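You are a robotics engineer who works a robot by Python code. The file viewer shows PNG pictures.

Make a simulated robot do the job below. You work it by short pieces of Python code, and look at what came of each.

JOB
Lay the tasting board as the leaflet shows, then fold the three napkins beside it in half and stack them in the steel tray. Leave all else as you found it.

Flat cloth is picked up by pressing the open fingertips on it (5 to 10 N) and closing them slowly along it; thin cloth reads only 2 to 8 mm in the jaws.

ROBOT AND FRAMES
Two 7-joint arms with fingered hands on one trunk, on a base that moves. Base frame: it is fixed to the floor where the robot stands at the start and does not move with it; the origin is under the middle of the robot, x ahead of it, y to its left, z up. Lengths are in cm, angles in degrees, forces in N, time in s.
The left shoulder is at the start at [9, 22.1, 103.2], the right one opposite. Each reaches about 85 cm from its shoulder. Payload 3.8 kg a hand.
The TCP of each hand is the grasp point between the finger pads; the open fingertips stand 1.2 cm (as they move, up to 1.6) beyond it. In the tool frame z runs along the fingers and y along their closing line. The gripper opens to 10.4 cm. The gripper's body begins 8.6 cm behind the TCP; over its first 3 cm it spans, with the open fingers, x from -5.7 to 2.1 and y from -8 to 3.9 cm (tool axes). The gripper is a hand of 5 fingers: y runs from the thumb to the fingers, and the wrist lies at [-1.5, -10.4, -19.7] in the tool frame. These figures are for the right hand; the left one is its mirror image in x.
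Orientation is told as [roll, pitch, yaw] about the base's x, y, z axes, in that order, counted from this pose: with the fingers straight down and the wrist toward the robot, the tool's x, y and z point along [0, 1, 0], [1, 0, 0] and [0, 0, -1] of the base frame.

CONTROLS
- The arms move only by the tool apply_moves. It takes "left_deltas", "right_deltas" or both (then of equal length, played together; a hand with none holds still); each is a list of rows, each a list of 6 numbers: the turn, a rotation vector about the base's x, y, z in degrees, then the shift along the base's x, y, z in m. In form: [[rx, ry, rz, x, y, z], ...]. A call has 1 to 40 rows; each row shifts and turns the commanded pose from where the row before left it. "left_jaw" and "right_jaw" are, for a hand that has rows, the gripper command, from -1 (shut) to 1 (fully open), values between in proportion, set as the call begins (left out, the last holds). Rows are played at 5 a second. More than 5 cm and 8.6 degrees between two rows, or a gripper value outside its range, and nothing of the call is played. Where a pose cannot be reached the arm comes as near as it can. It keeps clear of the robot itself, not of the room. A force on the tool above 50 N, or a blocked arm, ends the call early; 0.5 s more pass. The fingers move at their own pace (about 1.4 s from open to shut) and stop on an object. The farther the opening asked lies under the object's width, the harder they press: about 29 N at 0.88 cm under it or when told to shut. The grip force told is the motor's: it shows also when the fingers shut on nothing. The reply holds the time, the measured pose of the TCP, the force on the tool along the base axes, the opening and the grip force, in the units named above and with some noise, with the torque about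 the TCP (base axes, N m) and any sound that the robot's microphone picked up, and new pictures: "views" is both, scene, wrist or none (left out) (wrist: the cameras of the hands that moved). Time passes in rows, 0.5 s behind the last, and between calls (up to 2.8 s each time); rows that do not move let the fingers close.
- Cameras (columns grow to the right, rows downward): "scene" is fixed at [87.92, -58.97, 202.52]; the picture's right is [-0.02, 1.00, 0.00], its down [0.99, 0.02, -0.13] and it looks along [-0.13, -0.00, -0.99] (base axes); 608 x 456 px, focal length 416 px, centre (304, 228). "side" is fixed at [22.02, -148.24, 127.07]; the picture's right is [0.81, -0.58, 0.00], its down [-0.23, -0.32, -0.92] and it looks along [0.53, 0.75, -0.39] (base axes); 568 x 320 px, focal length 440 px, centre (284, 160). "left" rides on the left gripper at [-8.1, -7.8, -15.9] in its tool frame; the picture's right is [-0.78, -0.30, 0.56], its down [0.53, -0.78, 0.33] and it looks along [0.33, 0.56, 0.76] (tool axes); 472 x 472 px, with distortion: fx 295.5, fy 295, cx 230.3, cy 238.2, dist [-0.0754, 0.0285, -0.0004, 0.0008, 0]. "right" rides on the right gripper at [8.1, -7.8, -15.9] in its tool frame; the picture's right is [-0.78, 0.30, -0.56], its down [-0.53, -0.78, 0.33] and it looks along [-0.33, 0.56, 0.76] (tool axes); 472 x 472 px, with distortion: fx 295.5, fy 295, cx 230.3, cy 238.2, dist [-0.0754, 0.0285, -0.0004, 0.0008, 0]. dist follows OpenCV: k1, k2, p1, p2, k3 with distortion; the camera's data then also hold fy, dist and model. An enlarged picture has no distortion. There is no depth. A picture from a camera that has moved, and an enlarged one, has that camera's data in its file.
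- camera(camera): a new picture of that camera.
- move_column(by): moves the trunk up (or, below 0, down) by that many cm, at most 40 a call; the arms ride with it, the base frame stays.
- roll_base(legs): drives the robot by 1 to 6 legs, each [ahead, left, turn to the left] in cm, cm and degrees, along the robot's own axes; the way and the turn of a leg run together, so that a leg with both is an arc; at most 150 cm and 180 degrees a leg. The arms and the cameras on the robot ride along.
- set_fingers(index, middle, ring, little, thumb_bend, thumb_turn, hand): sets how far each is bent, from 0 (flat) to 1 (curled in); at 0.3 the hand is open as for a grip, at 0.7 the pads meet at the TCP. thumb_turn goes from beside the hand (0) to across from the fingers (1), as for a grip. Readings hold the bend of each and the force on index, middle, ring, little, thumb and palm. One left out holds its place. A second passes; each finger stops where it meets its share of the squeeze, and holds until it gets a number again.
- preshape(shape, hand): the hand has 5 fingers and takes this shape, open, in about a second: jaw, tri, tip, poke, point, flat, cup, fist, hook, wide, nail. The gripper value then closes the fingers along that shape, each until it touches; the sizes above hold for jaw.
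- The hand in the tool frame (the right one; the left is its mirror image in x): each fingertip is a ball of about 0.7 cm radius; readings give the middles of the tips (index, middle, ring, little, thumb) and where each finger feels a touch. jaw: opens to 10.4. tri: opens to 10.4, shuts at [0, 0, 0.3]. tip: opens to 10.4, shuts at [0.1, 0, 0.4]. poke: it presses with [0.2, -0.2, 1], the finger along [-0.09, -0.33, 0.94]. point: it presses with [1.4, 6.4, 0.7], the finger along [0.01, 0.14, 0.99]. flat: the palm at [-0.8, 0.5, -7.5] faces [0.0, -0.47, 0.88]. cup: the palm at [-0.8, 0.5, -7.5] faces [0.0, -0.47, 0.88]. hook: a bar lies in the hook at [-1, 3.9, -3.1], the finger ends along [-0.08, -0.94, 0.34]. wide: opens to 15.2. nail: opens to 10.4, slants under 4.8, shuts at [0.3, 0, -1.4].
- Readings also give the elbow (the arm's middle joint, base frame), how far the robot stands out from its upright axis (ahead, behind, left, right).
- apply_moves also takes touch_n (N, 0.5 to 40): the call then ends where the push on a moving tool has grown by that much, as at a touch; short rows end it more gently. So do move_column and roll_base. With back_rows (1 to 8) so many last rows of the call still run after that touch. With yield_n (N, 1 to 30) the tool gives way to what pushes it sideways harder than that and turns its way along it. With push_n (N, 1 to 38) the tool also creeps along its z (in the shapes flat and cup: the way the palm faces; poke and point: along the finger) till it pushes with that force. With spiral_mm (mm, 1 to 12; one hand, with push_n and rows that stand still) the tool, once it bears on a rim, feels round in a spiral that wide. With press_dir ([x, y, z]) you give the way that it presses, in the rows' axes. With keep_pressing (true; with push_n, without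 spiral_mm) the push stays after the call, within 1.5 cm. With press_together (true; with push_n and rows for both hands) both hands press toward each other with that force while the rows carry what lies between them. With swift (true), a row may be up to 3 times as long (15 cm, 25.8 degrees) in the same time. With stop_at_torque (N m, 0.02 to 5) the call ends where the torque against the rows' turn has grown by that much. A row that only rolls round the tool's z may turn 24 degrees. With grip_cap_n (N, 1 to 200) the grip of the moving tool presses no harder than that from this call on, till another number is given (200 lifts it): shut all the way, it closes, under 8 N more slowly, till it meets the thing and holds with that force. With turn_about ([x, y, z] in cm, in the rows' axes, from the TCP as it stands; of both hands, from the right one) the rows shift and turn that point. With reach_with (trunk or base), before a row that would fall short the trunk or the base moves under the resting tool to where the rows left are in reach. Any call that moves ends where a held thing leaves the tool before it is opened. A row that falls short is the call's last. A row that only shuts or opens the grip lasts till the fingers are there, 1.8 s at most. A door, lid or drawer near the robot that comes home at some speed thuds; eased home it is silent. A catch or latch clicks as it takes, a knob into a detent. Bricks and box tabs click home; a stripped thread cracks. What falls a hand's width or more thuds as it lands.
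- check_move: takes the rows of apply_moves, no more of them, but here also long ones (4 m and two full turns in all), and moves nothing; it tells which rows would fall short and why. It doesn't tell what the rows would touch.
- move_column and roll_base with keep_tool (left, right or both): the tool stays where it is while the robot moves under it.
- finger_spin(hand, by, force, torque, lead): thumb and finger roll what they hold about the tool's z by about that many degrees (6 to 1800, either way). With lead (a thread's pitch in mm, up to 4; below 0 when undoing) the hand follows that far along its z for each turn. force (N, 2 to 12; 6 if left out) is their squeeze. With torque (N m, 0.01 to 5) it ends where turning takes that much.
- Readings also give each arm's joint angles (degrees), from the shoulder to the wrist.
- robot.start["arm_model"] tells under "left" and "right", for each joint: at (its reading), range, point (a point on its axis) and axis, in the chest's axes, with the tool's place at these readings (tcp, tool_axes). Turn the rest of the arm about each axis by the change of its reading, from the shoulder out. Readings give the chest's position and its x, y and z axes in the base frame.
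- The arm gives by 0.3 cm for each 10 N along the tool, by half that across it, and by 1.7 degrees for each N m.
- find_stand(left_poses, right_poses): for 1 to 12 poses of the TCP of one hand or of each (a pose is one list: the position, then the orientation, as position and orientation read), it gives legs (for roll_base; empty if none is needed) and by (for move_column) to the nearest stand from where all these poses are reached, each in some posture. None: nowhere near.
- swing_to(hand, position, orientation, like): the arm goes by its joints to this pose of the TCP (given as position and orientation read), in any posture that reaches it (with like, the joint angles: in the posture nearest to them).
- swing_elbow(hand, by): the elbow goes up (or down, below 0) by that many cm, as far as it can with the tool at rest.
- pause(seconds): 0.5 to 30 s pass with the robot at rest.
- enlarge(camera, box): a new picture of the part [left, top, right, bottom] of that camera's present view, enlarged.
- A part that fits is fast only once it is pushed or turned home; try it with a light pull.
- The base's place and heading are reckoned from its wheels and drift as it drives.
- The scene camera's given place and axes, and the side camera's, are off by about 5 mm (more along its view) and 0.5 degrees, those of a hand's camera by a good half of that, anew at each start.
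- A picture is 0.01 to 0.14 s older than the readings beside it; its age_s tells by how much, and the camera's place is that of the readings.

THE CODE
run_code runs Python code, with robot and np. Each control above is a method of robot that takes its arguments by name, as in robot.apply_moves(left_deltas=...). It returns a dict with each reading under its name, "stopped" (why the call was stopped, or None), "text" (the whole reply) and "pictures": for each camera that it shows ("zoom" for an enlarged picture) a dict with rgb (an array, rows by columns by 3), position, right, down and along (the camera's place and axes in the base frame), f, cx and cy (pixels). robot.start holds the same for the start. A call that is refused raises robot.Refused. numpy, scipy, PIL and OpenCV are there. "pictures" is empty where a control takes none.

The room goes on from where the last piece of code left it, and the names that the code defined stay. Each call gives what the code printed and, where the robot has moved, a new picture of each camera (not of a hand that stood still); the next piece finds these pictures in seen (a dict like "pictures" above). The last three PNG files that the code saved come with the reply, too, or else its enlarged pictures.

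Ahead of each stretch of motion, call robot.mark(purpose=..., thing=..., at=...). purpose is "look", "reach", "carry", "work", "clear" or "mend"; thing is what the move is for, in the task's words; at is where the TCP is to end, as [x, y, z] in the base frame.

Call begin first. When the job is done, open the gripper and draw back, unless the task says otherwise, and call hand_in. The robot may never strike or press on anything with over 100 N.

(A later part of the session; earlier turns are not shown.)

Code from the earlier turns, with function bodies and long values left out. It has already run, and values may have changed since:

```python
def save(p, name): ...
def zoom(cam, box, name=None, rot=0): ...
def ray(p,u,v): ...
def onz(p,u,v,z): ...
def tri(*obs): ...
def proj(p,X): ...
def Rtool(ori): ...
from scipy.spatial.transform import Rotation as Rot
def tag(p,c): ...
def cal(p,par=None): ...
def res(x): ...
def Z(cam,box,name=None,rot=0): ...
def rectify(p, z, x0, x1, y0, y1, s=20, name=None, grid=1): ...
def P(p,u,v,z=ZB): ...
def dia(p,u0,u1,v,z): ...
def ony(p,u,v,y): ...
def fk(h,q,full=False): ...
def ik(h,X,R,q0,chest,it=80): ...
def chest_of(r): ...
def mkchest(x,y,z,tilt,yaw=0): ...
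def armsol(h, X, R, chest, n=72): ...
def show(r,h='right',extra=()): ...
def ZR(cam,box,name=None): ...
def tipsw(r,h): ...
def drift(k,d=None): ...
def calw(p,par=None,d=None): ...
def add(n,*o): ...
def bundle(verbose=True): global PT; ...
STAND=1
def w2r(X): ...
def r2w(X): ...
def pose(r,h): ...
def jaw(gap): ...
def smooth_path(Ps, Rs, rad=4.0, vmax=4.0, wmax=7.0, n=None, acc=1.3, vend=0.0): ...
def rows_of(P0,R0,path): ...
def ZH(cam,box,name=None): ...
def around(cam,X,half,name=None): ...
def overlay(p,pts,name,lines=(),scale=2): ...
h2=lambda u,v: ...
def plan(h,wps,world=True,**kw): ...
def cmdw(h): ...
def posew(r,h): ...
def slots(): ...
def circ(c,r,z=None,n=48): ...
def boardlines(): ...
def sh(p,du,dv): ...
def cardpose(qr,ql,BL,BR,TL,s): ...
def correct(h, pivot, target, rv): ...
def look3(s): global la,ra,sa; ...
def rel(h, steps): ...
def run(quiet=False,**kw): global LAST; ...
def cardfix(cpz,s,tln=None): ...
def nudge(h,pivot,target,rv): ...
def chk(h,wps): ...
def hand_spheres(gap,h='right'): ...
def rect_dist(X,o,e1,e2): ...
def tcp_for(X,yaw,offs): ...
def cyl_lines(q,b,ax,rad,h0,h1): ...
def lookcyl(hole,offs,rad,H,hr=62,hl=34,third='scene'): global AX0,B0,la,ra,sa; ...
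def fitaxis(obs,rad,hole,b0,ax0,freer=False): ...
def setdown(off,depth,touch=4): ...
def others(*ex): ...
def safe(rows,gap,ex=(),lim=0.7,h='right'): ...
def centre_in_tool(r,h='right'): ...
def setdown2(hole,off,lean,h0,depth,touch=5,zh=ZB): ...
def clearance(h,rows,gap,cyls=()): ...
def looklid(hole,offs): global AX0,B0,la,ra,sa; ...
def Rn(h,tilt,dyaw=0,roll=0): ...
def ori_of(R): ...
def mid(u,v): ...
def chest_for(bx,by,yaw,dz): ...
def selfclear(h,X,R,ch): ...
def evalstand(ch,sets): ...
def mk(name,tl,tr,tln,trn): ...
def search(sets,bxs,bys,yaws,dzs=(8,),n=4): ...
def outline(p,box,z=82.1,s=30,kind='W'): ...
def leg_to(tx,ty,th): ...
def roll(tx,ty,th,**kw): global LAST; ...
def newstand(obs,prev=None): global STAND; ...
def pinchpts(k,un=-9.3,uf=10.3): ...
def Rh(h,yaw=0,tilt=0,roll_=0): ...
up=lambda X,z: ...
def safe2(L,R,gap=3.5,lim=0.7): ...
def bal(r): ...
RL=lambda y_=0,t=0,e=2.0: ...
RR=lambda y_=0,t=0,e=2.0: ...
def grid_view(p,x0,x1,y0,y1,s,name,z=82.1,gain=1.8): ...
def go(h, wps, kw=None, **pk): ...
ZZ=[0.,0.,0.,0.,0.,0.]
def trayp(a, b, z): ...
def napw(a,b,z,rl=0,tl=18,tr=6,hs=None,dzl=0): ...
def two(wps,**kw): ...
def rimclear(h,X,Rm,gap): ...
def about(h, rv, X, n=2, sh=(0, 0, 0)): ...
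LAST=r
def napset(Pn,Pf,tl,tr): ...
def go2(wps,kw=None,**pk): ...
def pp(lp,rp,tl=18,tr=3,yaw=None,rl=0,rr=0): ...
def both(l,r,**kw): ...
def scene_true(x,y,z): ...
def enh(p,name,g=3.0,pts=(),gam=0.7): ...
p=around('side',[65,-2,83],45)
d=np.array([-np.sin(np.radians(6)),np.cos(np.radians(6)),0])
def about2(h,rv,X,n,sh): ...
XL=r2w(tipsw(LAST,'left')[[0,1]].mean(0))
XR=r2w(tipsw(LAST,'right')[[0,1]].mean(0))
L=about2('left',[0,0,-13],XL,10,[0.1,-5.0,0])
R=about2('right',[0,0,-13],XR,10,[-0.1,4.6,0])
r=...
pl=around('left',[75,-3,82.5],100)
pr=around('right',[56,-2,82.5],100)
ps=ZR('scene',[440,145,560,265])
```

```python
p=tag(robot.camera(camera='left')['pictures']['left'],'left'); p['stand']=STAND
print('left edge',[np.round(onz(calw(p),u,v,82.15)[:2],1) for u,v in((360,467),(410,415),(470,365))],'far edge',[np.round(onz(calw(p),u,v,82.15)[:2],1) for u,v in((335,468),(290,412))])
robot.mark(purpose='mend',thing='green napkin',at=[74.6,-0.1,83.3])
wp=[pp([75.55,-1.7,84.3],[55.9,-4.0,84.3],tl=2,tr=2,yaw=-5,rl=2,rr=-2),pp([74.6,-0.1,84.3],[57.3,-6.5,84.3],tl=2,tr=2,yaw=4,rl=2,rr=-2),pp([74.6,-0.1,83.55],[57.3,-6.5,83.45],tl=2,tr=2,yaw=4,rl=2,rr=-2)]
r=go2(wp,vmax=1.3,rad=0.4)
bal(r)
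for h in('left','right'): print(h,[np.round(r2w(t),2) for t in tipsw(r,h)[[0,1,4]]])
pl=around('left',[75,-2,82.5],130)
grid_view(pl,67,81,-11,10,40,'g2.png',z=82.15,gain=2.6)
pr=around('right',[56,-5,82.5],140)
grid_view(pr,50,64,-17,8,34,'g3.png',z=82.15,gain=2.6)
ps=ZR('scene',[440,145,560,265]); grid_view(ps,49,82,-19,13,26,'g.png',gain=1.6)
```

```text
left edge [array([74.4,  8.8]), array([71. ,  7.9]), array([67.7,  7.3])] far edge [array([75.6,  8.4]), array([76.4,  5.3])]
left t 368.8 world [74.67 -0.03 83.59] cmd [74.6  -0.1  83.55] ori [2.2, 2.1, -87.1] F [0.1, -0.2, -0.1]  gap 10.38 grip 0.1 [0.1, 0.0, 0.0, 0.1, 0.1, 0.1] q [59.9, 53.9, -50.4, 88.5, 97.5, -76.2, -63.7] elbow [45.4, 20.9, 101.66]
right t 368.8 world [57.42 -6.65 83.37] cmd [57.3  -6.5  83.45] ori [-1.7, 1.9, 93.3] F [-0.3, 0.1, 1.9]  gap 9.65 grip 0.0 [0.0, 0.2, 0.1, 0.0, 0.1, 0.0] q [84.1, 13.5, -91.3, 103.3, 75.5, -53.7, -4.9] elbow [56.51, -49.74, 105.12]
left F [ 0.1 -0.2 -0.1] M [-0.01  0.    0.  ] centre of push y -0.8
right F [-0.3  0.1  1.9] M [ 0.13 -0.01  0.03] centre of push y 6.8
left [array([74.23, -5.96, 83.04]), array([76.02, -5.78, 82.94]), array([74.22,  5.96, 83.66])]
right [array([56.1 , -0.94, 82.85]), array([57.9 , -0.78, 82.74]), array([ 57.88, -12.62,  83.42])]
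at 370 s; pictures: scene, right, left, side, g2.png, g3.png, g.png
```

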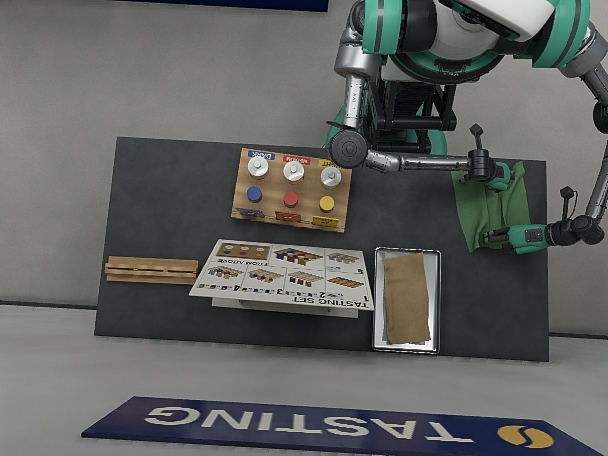

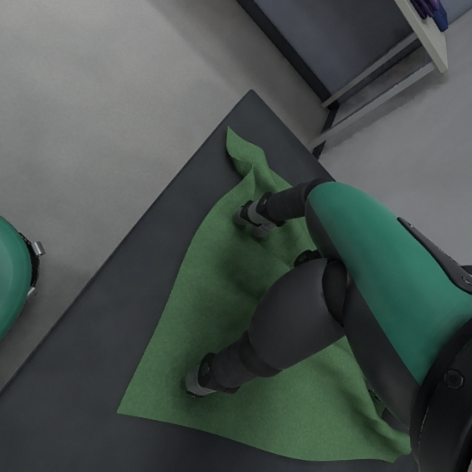

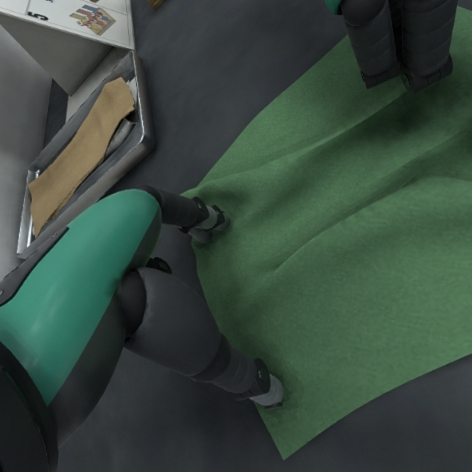

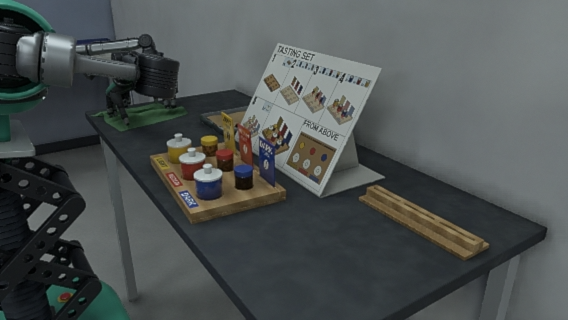

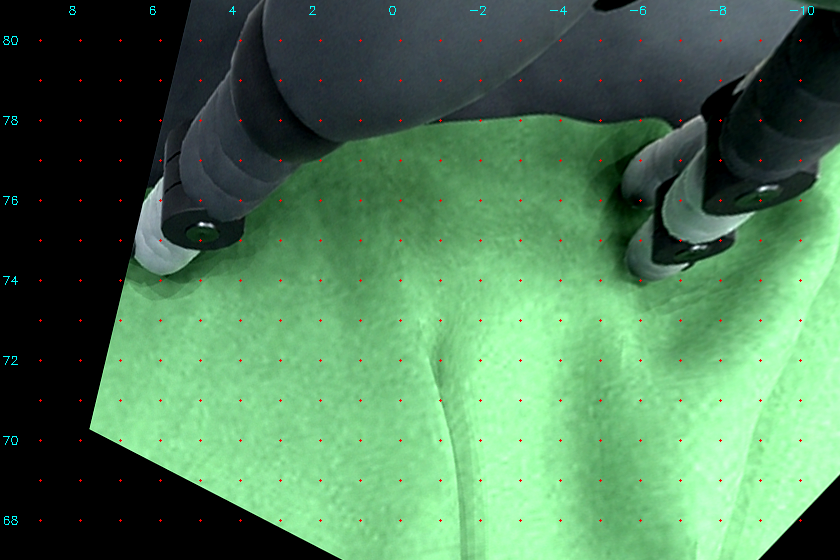

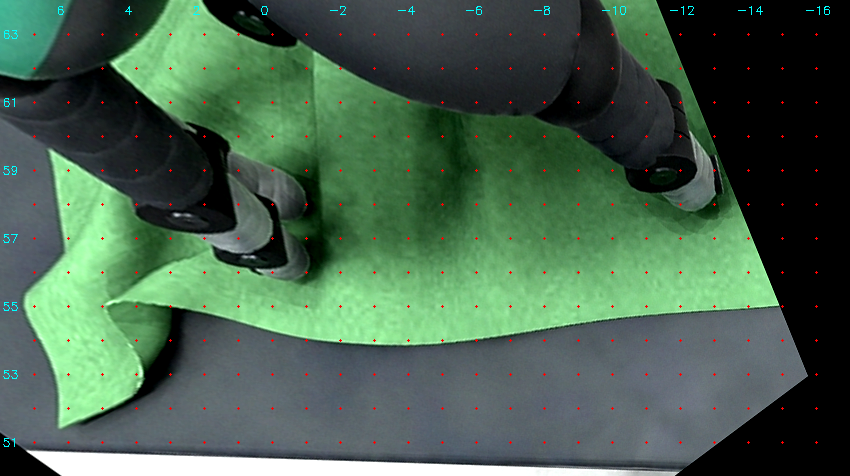

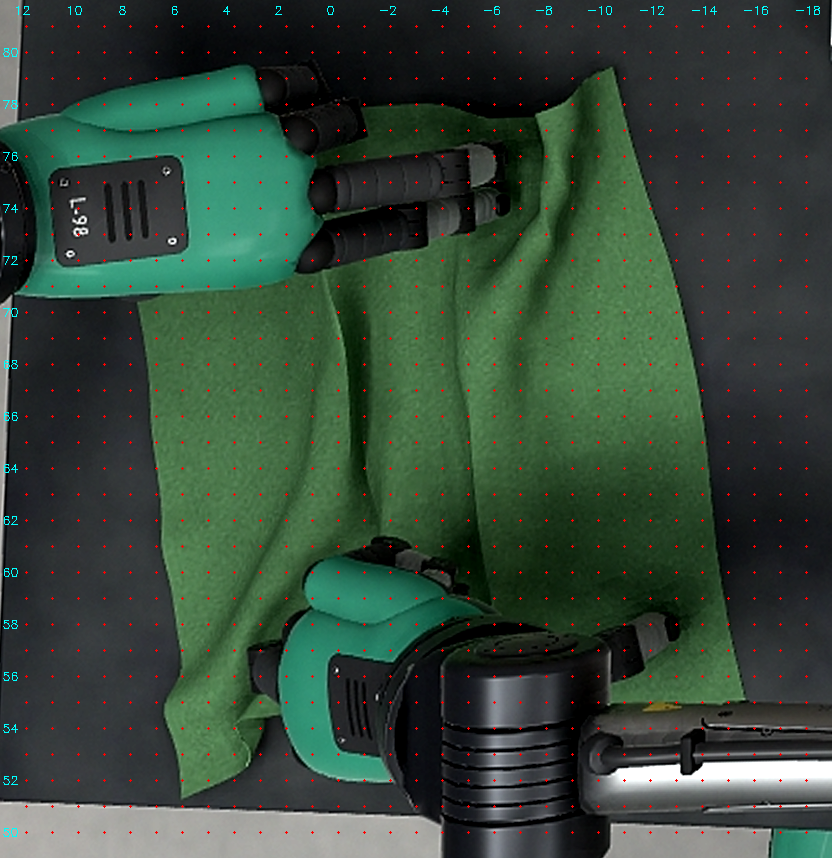

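```python
robot.mark(purpose='work',thing='green napkin',at=[74.5,2.6,83.3])
r=run(left_deltas=rel('left',[[0,0,-0.2]]),right_deltas=[ZZ],quiet=True)
for i in range(3):
    r=run(left_deltas=[ZZ]*2,right_deltas=[ZZ]*2,push_n=3.5,press_dir=[0,0,-1],quiet=True)
    if r['left_force'][2]>1.8 and r['right_force'][2]>1.8: break
bal(r)
d=np.array([-np.sin(np.radians(4)),np.cos(np.radians(4)),0])
if r['left_force'][2]>1.5 and r['right_force'][2]>1.5:
    r=run(left_deltas=rel('left',[list(d*0.39)]*7),right_deltas=rel('right',[list(-d*0.39)]*7),push_n=3.5,press_dir=[0,0,-1])
    bal(r)
for h in('left','right'): print(h,[np.round(r2w(t),2) for t in tipsw(r,h)[[0,1,4]]])
pl=around('left',[75,-1,82.5],110)
grid_view(pl,68,81,-9,8,48,'g2.png',z=82.15,gain=2.6)
pr=around('right',[56,-4,82.5],110)
grid_view(pr,50,63,-13,5,46,'g3.png',z=82.15,gain=2.6)
ps=ZR('scene',[440,145,560,265]); grid_view(ps,49,82,-19,13,26,'g.png',gain=1.6)
```

```text
left F [1.9 1.4 3.6] M [-0.22 -0.02  0.03] centre of push y -6.5
right F [-0.5 -1.7  3.2] M [ 0.17 -0.02  0.04] centre of push y 5.9
left t 374.2 world [74.46  2.43 83.27] cmd [74.46  2.43 83.27] ori [2.2, 1.5, -87.2] F [-0.2, -2.3, 4.1]  gap 10.4 grip 0.1 [0.1, 0.0, 0.0, 0.0, 0.0, 0.1] q [58.6, 55.9, -48.9, 86.7, 99.7, -77.1, -67.7] elbow [44.52, 21.77, 101.94]
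right t 374.2 world [57.66 -9.18 83.4 ] cmd [57.66 -9.18 83.4 ] ori [-1.9, 1.5, 93.2] F [-0.6, 3.1, 3.6]  gap 9.73 grip 0.1 [0.1, 0.0, 0.0, 0.0, 0.0, 0.0] q [83.6, 18.8, -90.9, 107.4, 75.8, -53.3, -6.5] elbow [55.95, -52.55, 105.06]
left F [-0.2 -2.3  4.1] M [-0.28 -0.07 -0.04] centre of push y -6.2
right F [-0.6  3.1  3.6] M [ 0.26 -0.01 -0.01] centre of push y 6.3
left [array([74.01, -3.5 , 82.78]), array([75.66, -3.34, 82.82]), array([74.02,  8.42, 83.28])]
right [array([56.35, -3.46, 82.92]), array([58.08, -3.12, 82.84]), array([ 58.11, -15.14,  83.41])]
at 376 s; pictures: scene, right, left, side, g2.png, g3.png, g.png
```

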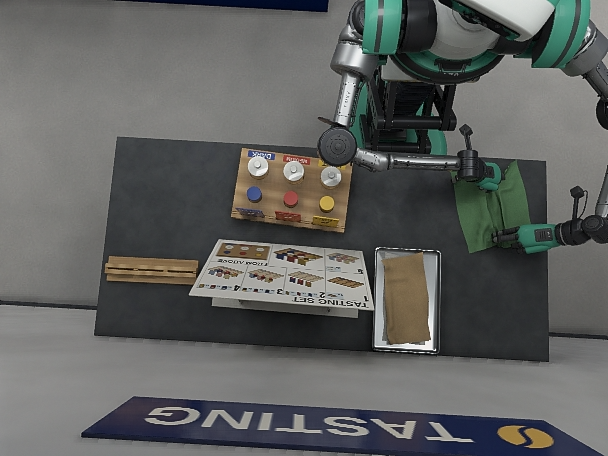

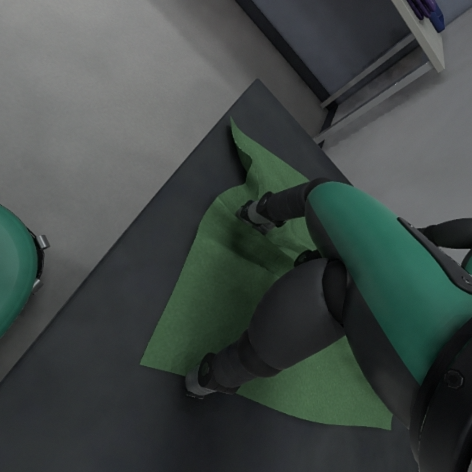

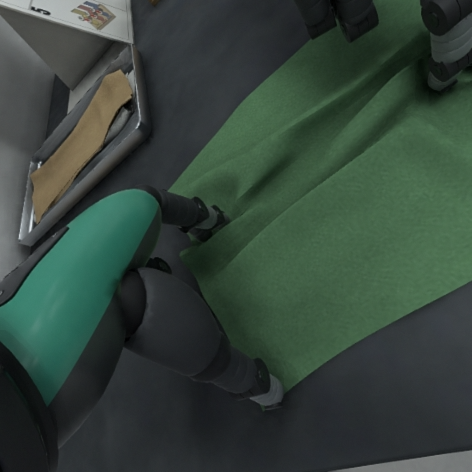

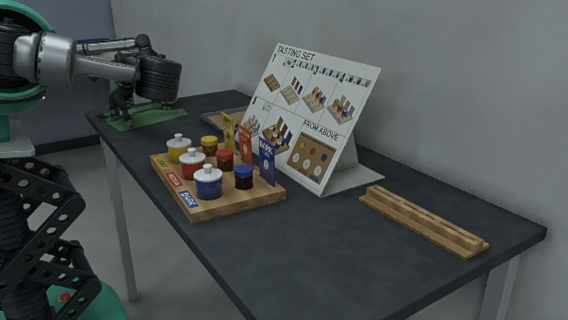

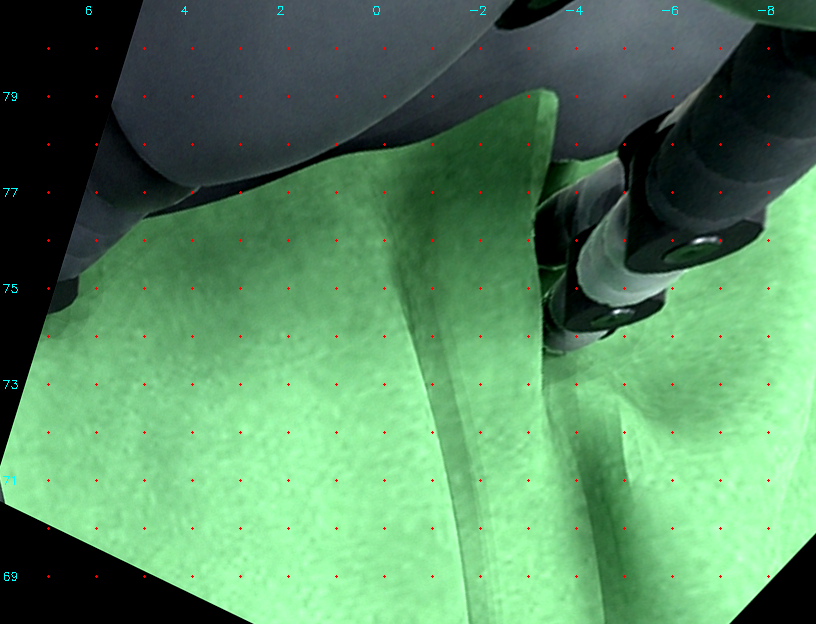

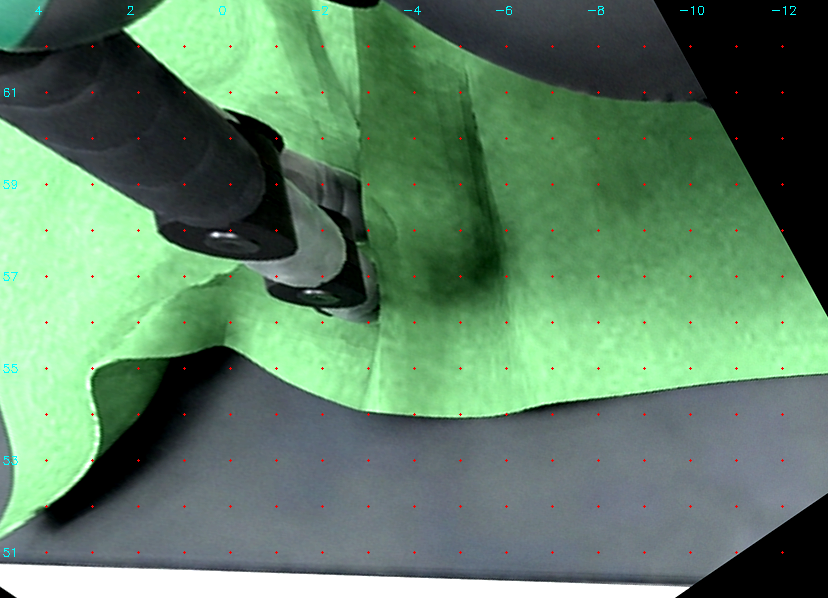

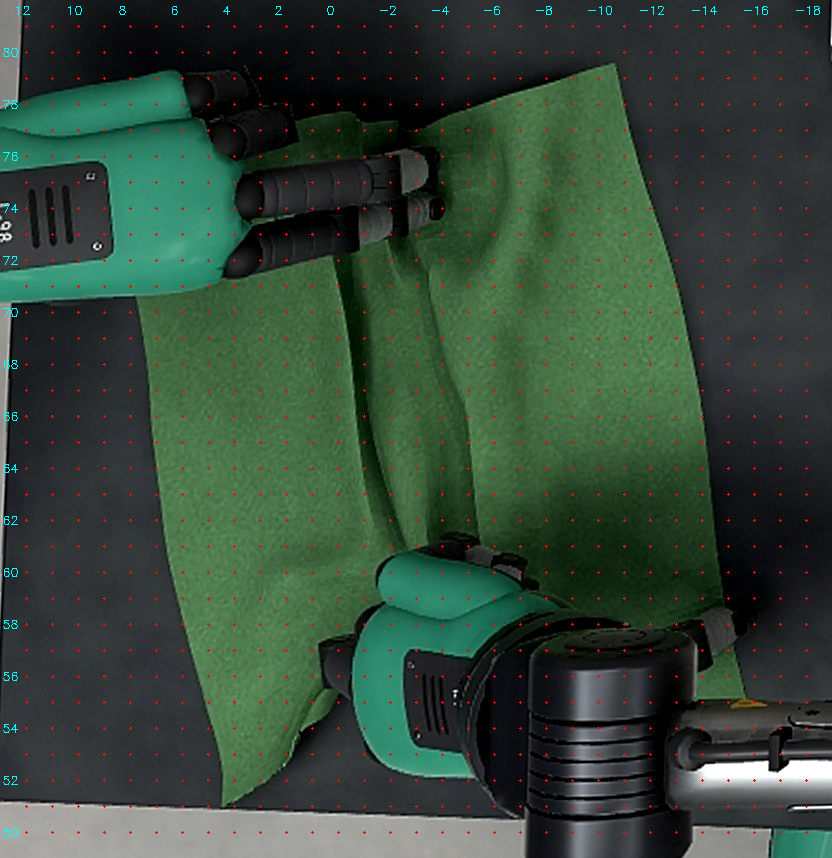

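```python
p=around('side',[57,-4,83],18); enh(p,'a1.png',g=2.4)
p=around('left',[60,-4,83],70); enh(p,'a2.png',g=2.4)
p=around('right',[57,-4,83],55); enh(p,'a3.png',g=2.4)
```

```text
at 379 s; pictures: a1.png, a2.png, a3.png
```

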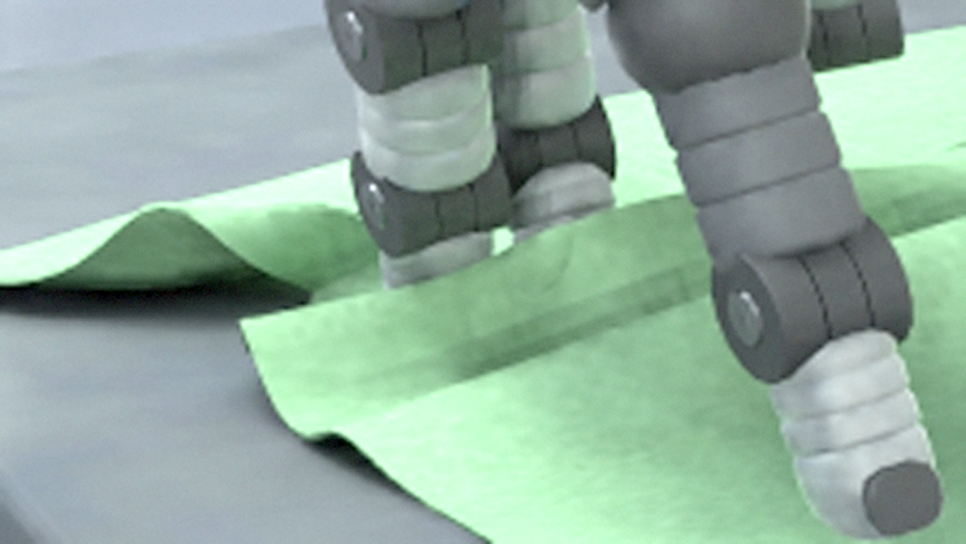

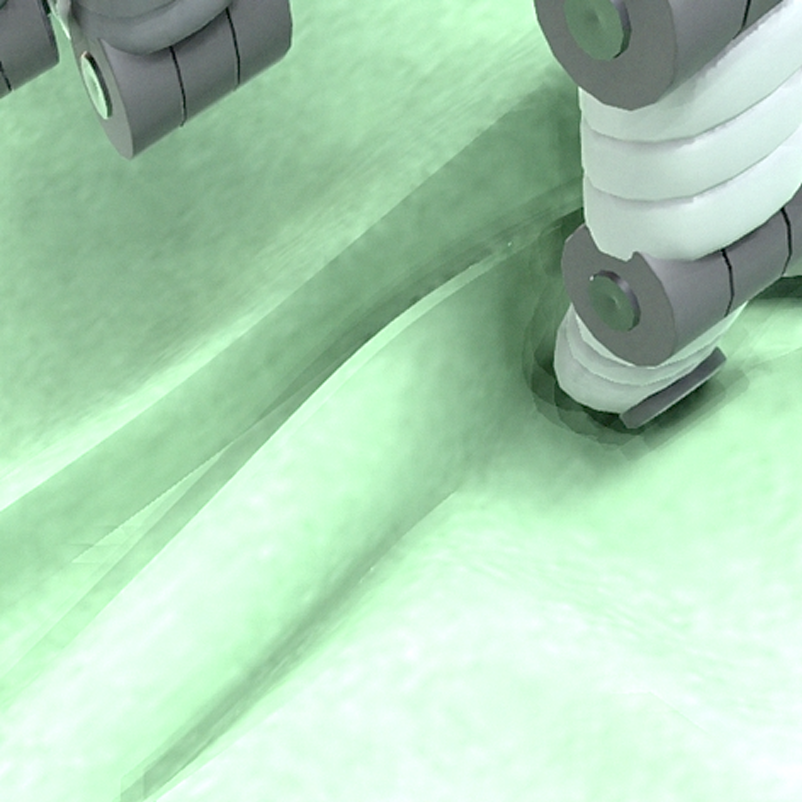

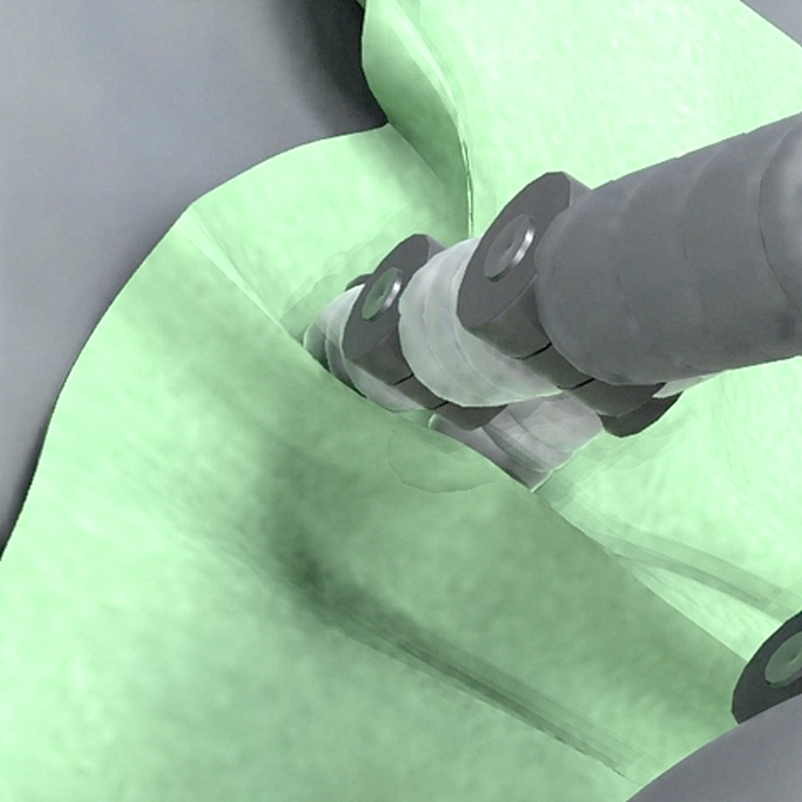

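```python
robot.mark(purpose='reach',thing='green napkin',at=[74.8,-2.1,85.3])
r=go2([pp([74.45,2.3,85.4],[57.65,-9.05,85.4],tl=2,tr=2,yaw=4,rl=1,rr=-1)],n=2)
r=go2([pp([74.8,-2.05,85.5],[57.05,-4.55,85.5],tl=1,tr=1,yaw=4)],kw=dict(left_jaw=jaw(2.2),right_jaw=jaw(2.2)),n=5)
for h in('left','right'): print(h,r[h+'_shape'],[np.round(r2w(t),2) for t in tipsw(r,h)[[0,1,4]]])
pl=around('left',[75,-2,82.5],90)
grid_view(pl,68,81,-9,6,48,'g2.png',z=82.15,gain=2.6)
pr=around('right',[56,-4,82.5],90)
grid_view(pr,50,63,-12,4,46,'g3.png',z=82.15,gain=2.6)
p=around('side',[66,-3,83],42); enh(p,'a1.png',g=2.2,pts=[(57,-4.4,83.7),(75,-2.4,83.8)])
```

```text
left t 380.1 world [74.39  2.52 85.37] cmd [74.45  2.3  85.4 ] ori [2.1, 1.2, -87.3] F [0.4, 0.5, -0.8]  gap 10.39 grip 0.0 [0.0, 0.1, 0.1, 0.0, 0.0, 0.1] q [59.8, 56.5, -47.8, 87.7, 100.6, -79.0, -66.3] elbow [44.52, 21.95, 102.89]
right t 380.1 world [57.78 -9.21 85.15] cmd [57.65 -9.05 85.4 ] ori [-1.8, 1.5, 93.1] F [0.2, 0.4, 0.2]  gap 9.67 grip 0.1 [0.1, 0.1, 0.1, 0.0, 0.1, 0.0] q [84.9, 19.2, -89.3, 108.5, 77.3, -55.0, -5.9] elbow [55.86, -52.45, 105.6]
left t 381.7 world [74.94 -1.9  85.29] cmd [74.8  -2.05 85.5 ] ori [1.1, 0.2, -87.3] F [-0.4, 0.8, 0.3]  gap 2.42 grip 0.0 [0.1, 0.0, 0.0, 0.0, 0.0, 0.1] q [60.9, 51.7, -48.9, 88.4, 98.2, -78.1, -61.3] elbow [46.21, 20.18, 101.82]
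right t 381.7 world [57.21 -4.73 85.08] cmd [57.05 -4.55 85.5 ] ori [-0.6, 0.5, 93.2] F [-0.2, -0.4, -0.1]  gap 2.65 grip 0.1 [0.1, 0.0, 0.1, 0.0, 0.0, 0.0] q [83.9, 11.0, -88.8, 101.6, 77.0, -54.7, -4.7] elbow [56.64, -48.37, 105.0]
left tri [array([74.17, -3.76, 84.84]), array([75.94, -3.76, 84.89]), array([74.84,  0.03, 84.98])]
right tri [array([56.14, -2.98, 84.57]), array([58.02, -2.77, 84.72]), array([57.39, -7.02, 84.77])]
at 382 s; pictures: scene, right, left, side, g2.png, g3.png, a1.png
```

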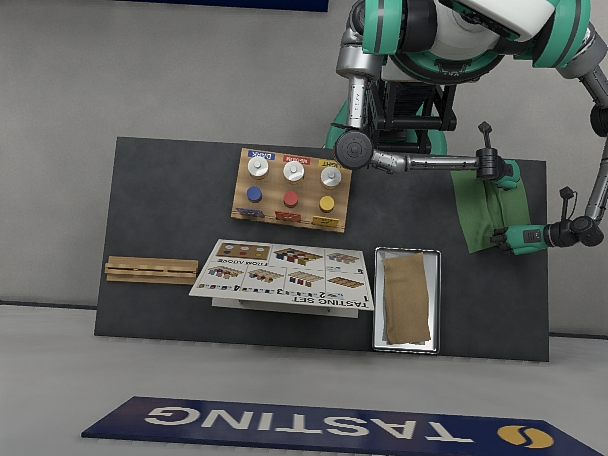

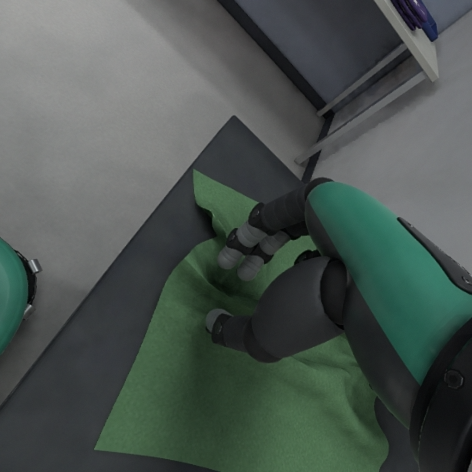

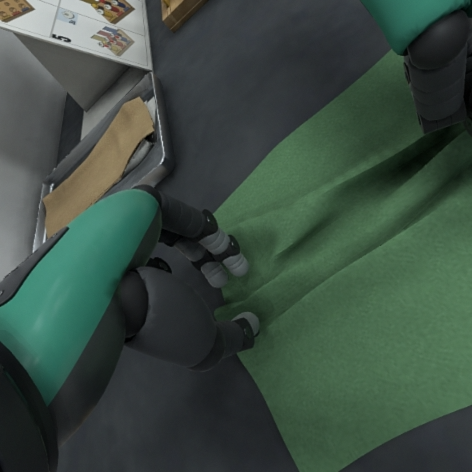

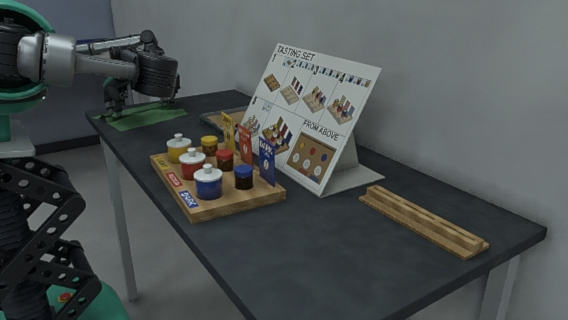

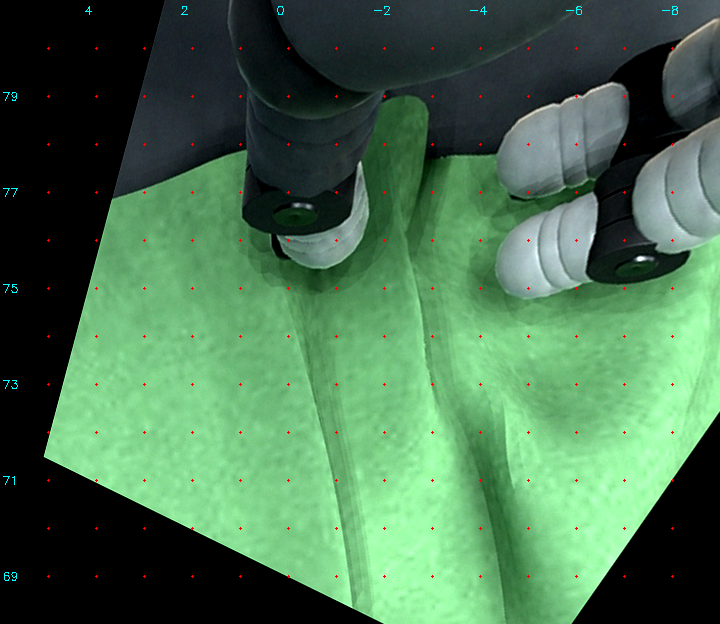

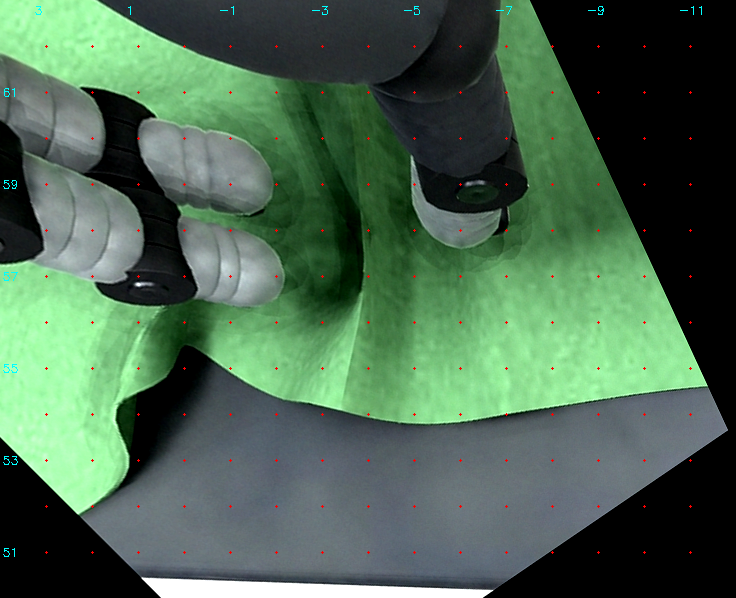

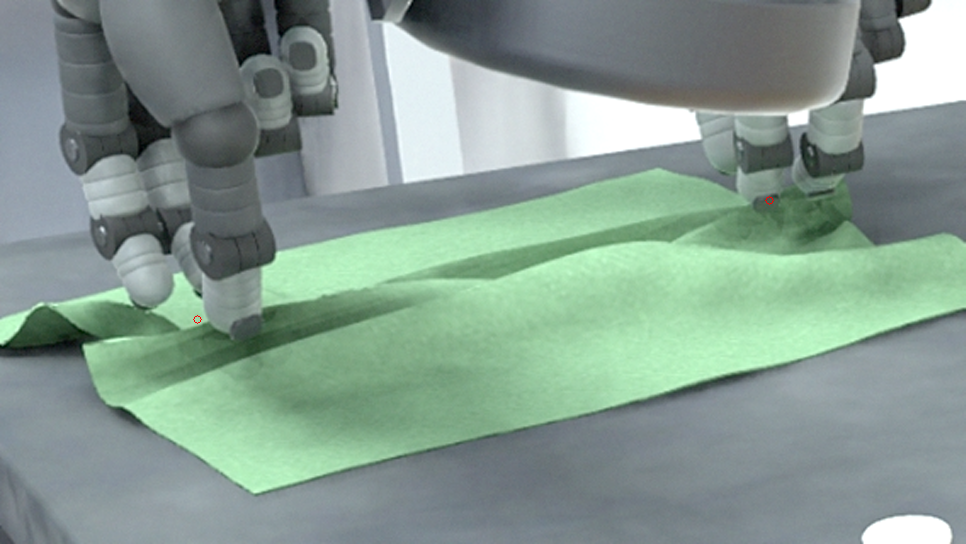

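```python
robot.mark(purpose='work',thing='green napkin',at=[74.9,-2.0,83.4])
r=go2([pp([74.85,-2.15,83.55],[56.95,-4.5,83.6],tl=1,tr=1,yaw=4)],kw=dict(right_jaw=jaw(1.8)),n=4)
bal(r)
for h in('left','right'): print(h,r[h+'_shape'],[np.round(r2w(t),2) for t in tipsw(r,h)[[0,1,4]]])
p=around('left',[75,-2,83],65); enh(p,'a2.png',g=2.2)
p=around('right',[57,-4.6,83],65); enh(p,'a3.png',g=2.2)
p=around('side',[57,-4.6,83],18); enh(p,'a1.png',g=2.2)
```

```text
left t 383.0 world [74.98 -1.93 83.45] cmd [74.85 -2.15 83.55] ori [1.1, 0.2, -87.2] F [0.5, -0.4, -0.1]  gap 2.27 grip 0.2 [0.0, 0.1, 0.1, 0.0, 0.0, 0.0] q [59.4, 51.0, -49.3, 87.3, 97.4, -76.6, -62.8] elbow [46.06, 19.68, 101.29]
right t 383.0 world [56.8  -4.71 83.3 ] cmd [56.95 -4.5  83.6 ] ori [-0.6, 0.3, 93.2] F [0.6, 0.0, 0.4]  gap 1.71 grip 0.1 [0.0, 0.1, 0.0, 0.0, 0.1, 0.0] q [82.2, 10.9, -90.2, 101.0, 75.0, -53.3, -4.8] elbow [56.36, -48.69, 103.89]
left F [ 0.5 -0.4 -0.1] M [-0.02 -0.01 -0.03] centre of push y -1.6
right F [0.6 0.  0.4] M [-0.02  0.01  0.  ] centre of push y -2.0
left tri [array([74.21, -3.79, 83.  ]), array([76.05, -3.67, 83.06]), array([74.84, -0.09, 83.12])]
right tri [array([55.9 , -3.19, 82.84]), array([57.59, -3.09, 82.91]), array([56.88, -6.42, 83.07])]
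at 383 s; pictures: scene, right, left, side, a2.png, a3.png, a1.png
```

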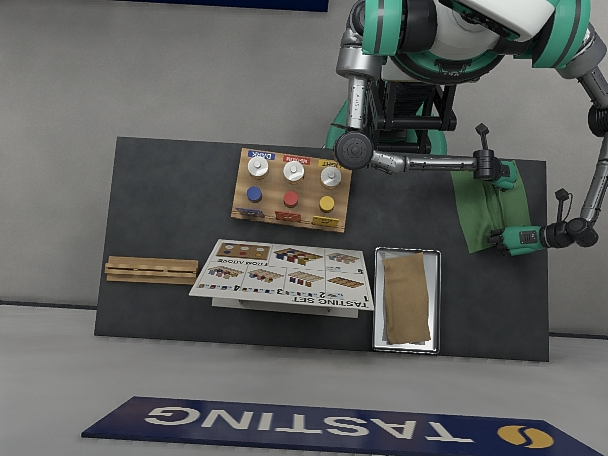

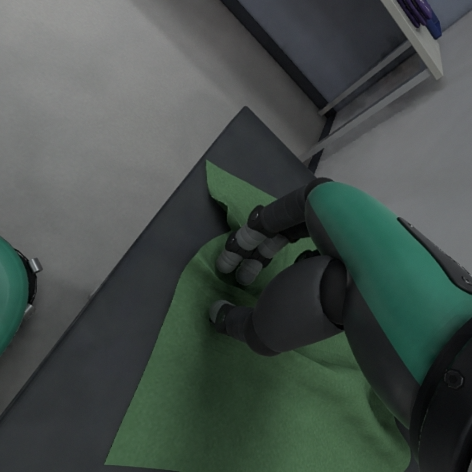

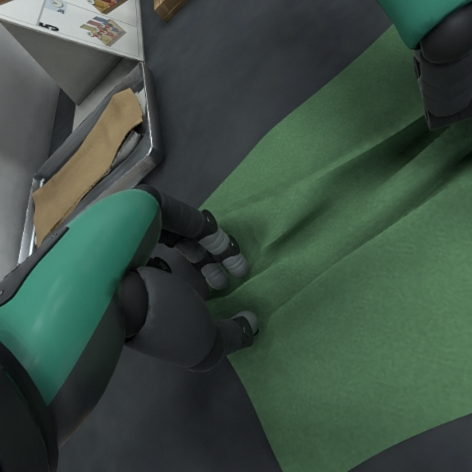

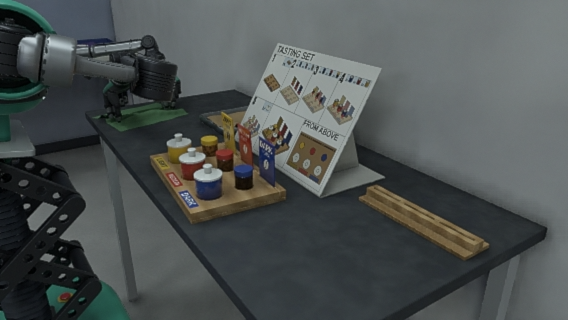

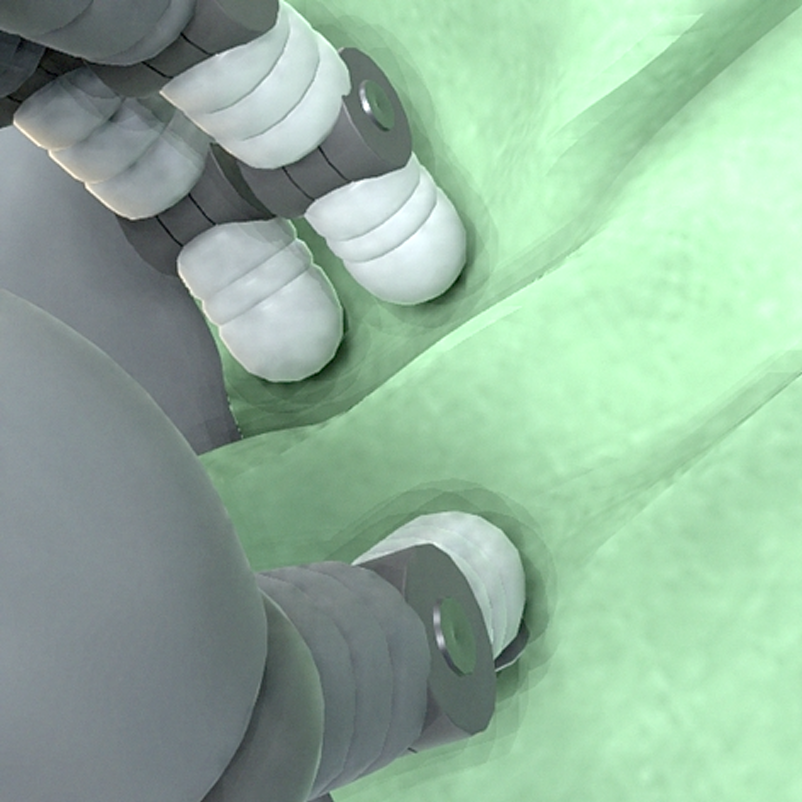

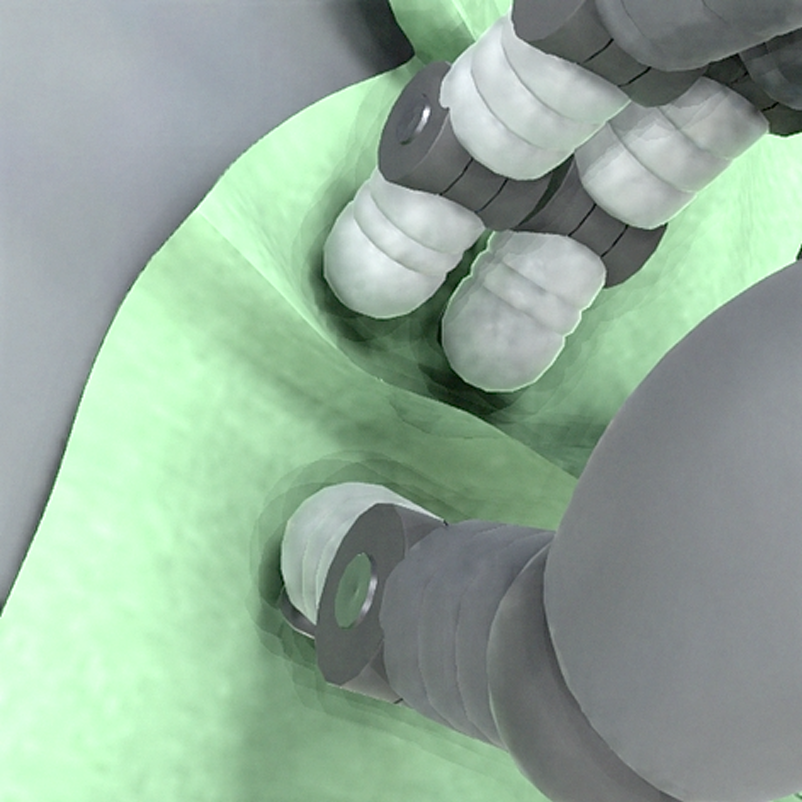

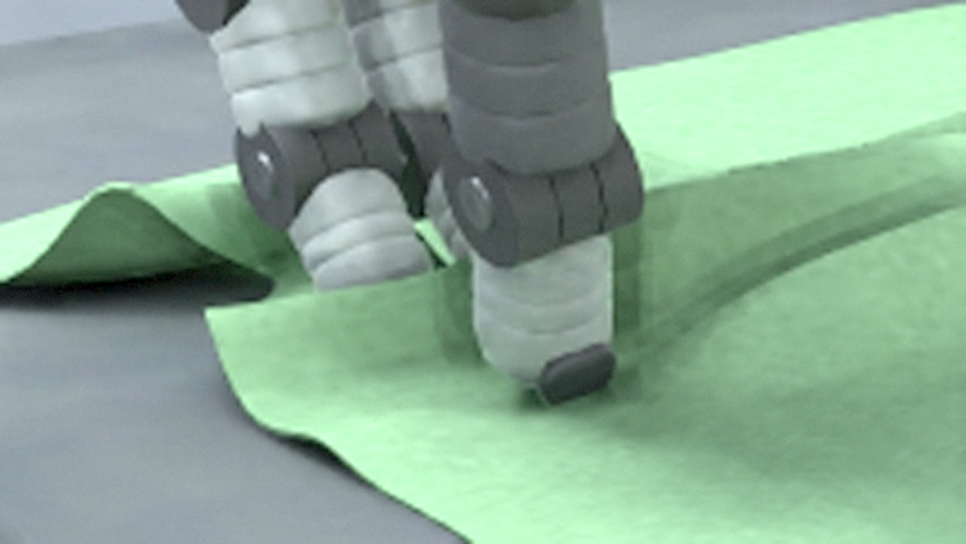

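```python
r=run(left_deltas=rel('left',[[0,0,-0.13]])+[ZZ]*5,right_deltas=[ZZ]*6,left_jaw=-1,right_jaw=-1,grip_cap_n=15)
bal(r)
for h in('left','right'): print(h,r[h+'_fingertips'])
p=around('left',[75,-2,83],65); enh(p,'a2.png',g=2.2)
p=around('right',[57,-4.6,83],65); enh(p,'a3.png',g=2.2)
p=around('side',[66,-3,83],42); enh(p,'a1.png',g=2.2)
```

```text
left t 384.6 world [74.97 -1.97 83.45] cmd [74.85 -2.15 83.42] ori [1.3, 0.1, -87.4] F [0.4, 0.4, 0.8] [-0.06, -0.16, 0.56] gap 0.02 grip 15.1 [0.0, 0.1, 0.1, 0.0, 0.0, 0.0] q [59.3, 51.0, -49.3, 87.3, 97.4, -76.6, -62.8] elbow [46.06, 19.68, 101.29]
right t 384.6 world [56.92 -4.54 83.2 ] cmd [56.95 -4.5  83.6 ] ori [-0.7, 0.4, 93.2] F [0.2, -0.2, 0.1] [0.15, 0.65, 2.09] gap 0.01 grip 15.3 [0.1, 0.0, 0.1, 0.1, 0.0, 0.0] q [82.2, 11.0, -90.2, 101.0, 75.1, -53.3, -4.9] elbow [56.33, -48.48, 104.07]
left F [0.4 0.4 0.8] M [-0.02  0.04 -0.01] centre of push y -2.4
right F [ 0.2 -0.2  0.1] M [ 0.03 -0.01  0.  ] centre of push y 3.2
left [[-0.99, 0.26, 0.37], [0.76, 0.33, 0.53], [2.47, -0.75, -5.56], [3.58, -0.88, -6.21], [-0.04, -0.83, 0.35]]
right [[0.94, 0.13, 0.43], [-1.33, 0.24, 0.41], [-2.5, -0.74, -5.95], [-3.67, -0.85, -6.48], [-0.19, -0.42, 0.22]]
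at 385 s; pictures: scene, right, left, side, a2.png, a3.png, a1.png
```

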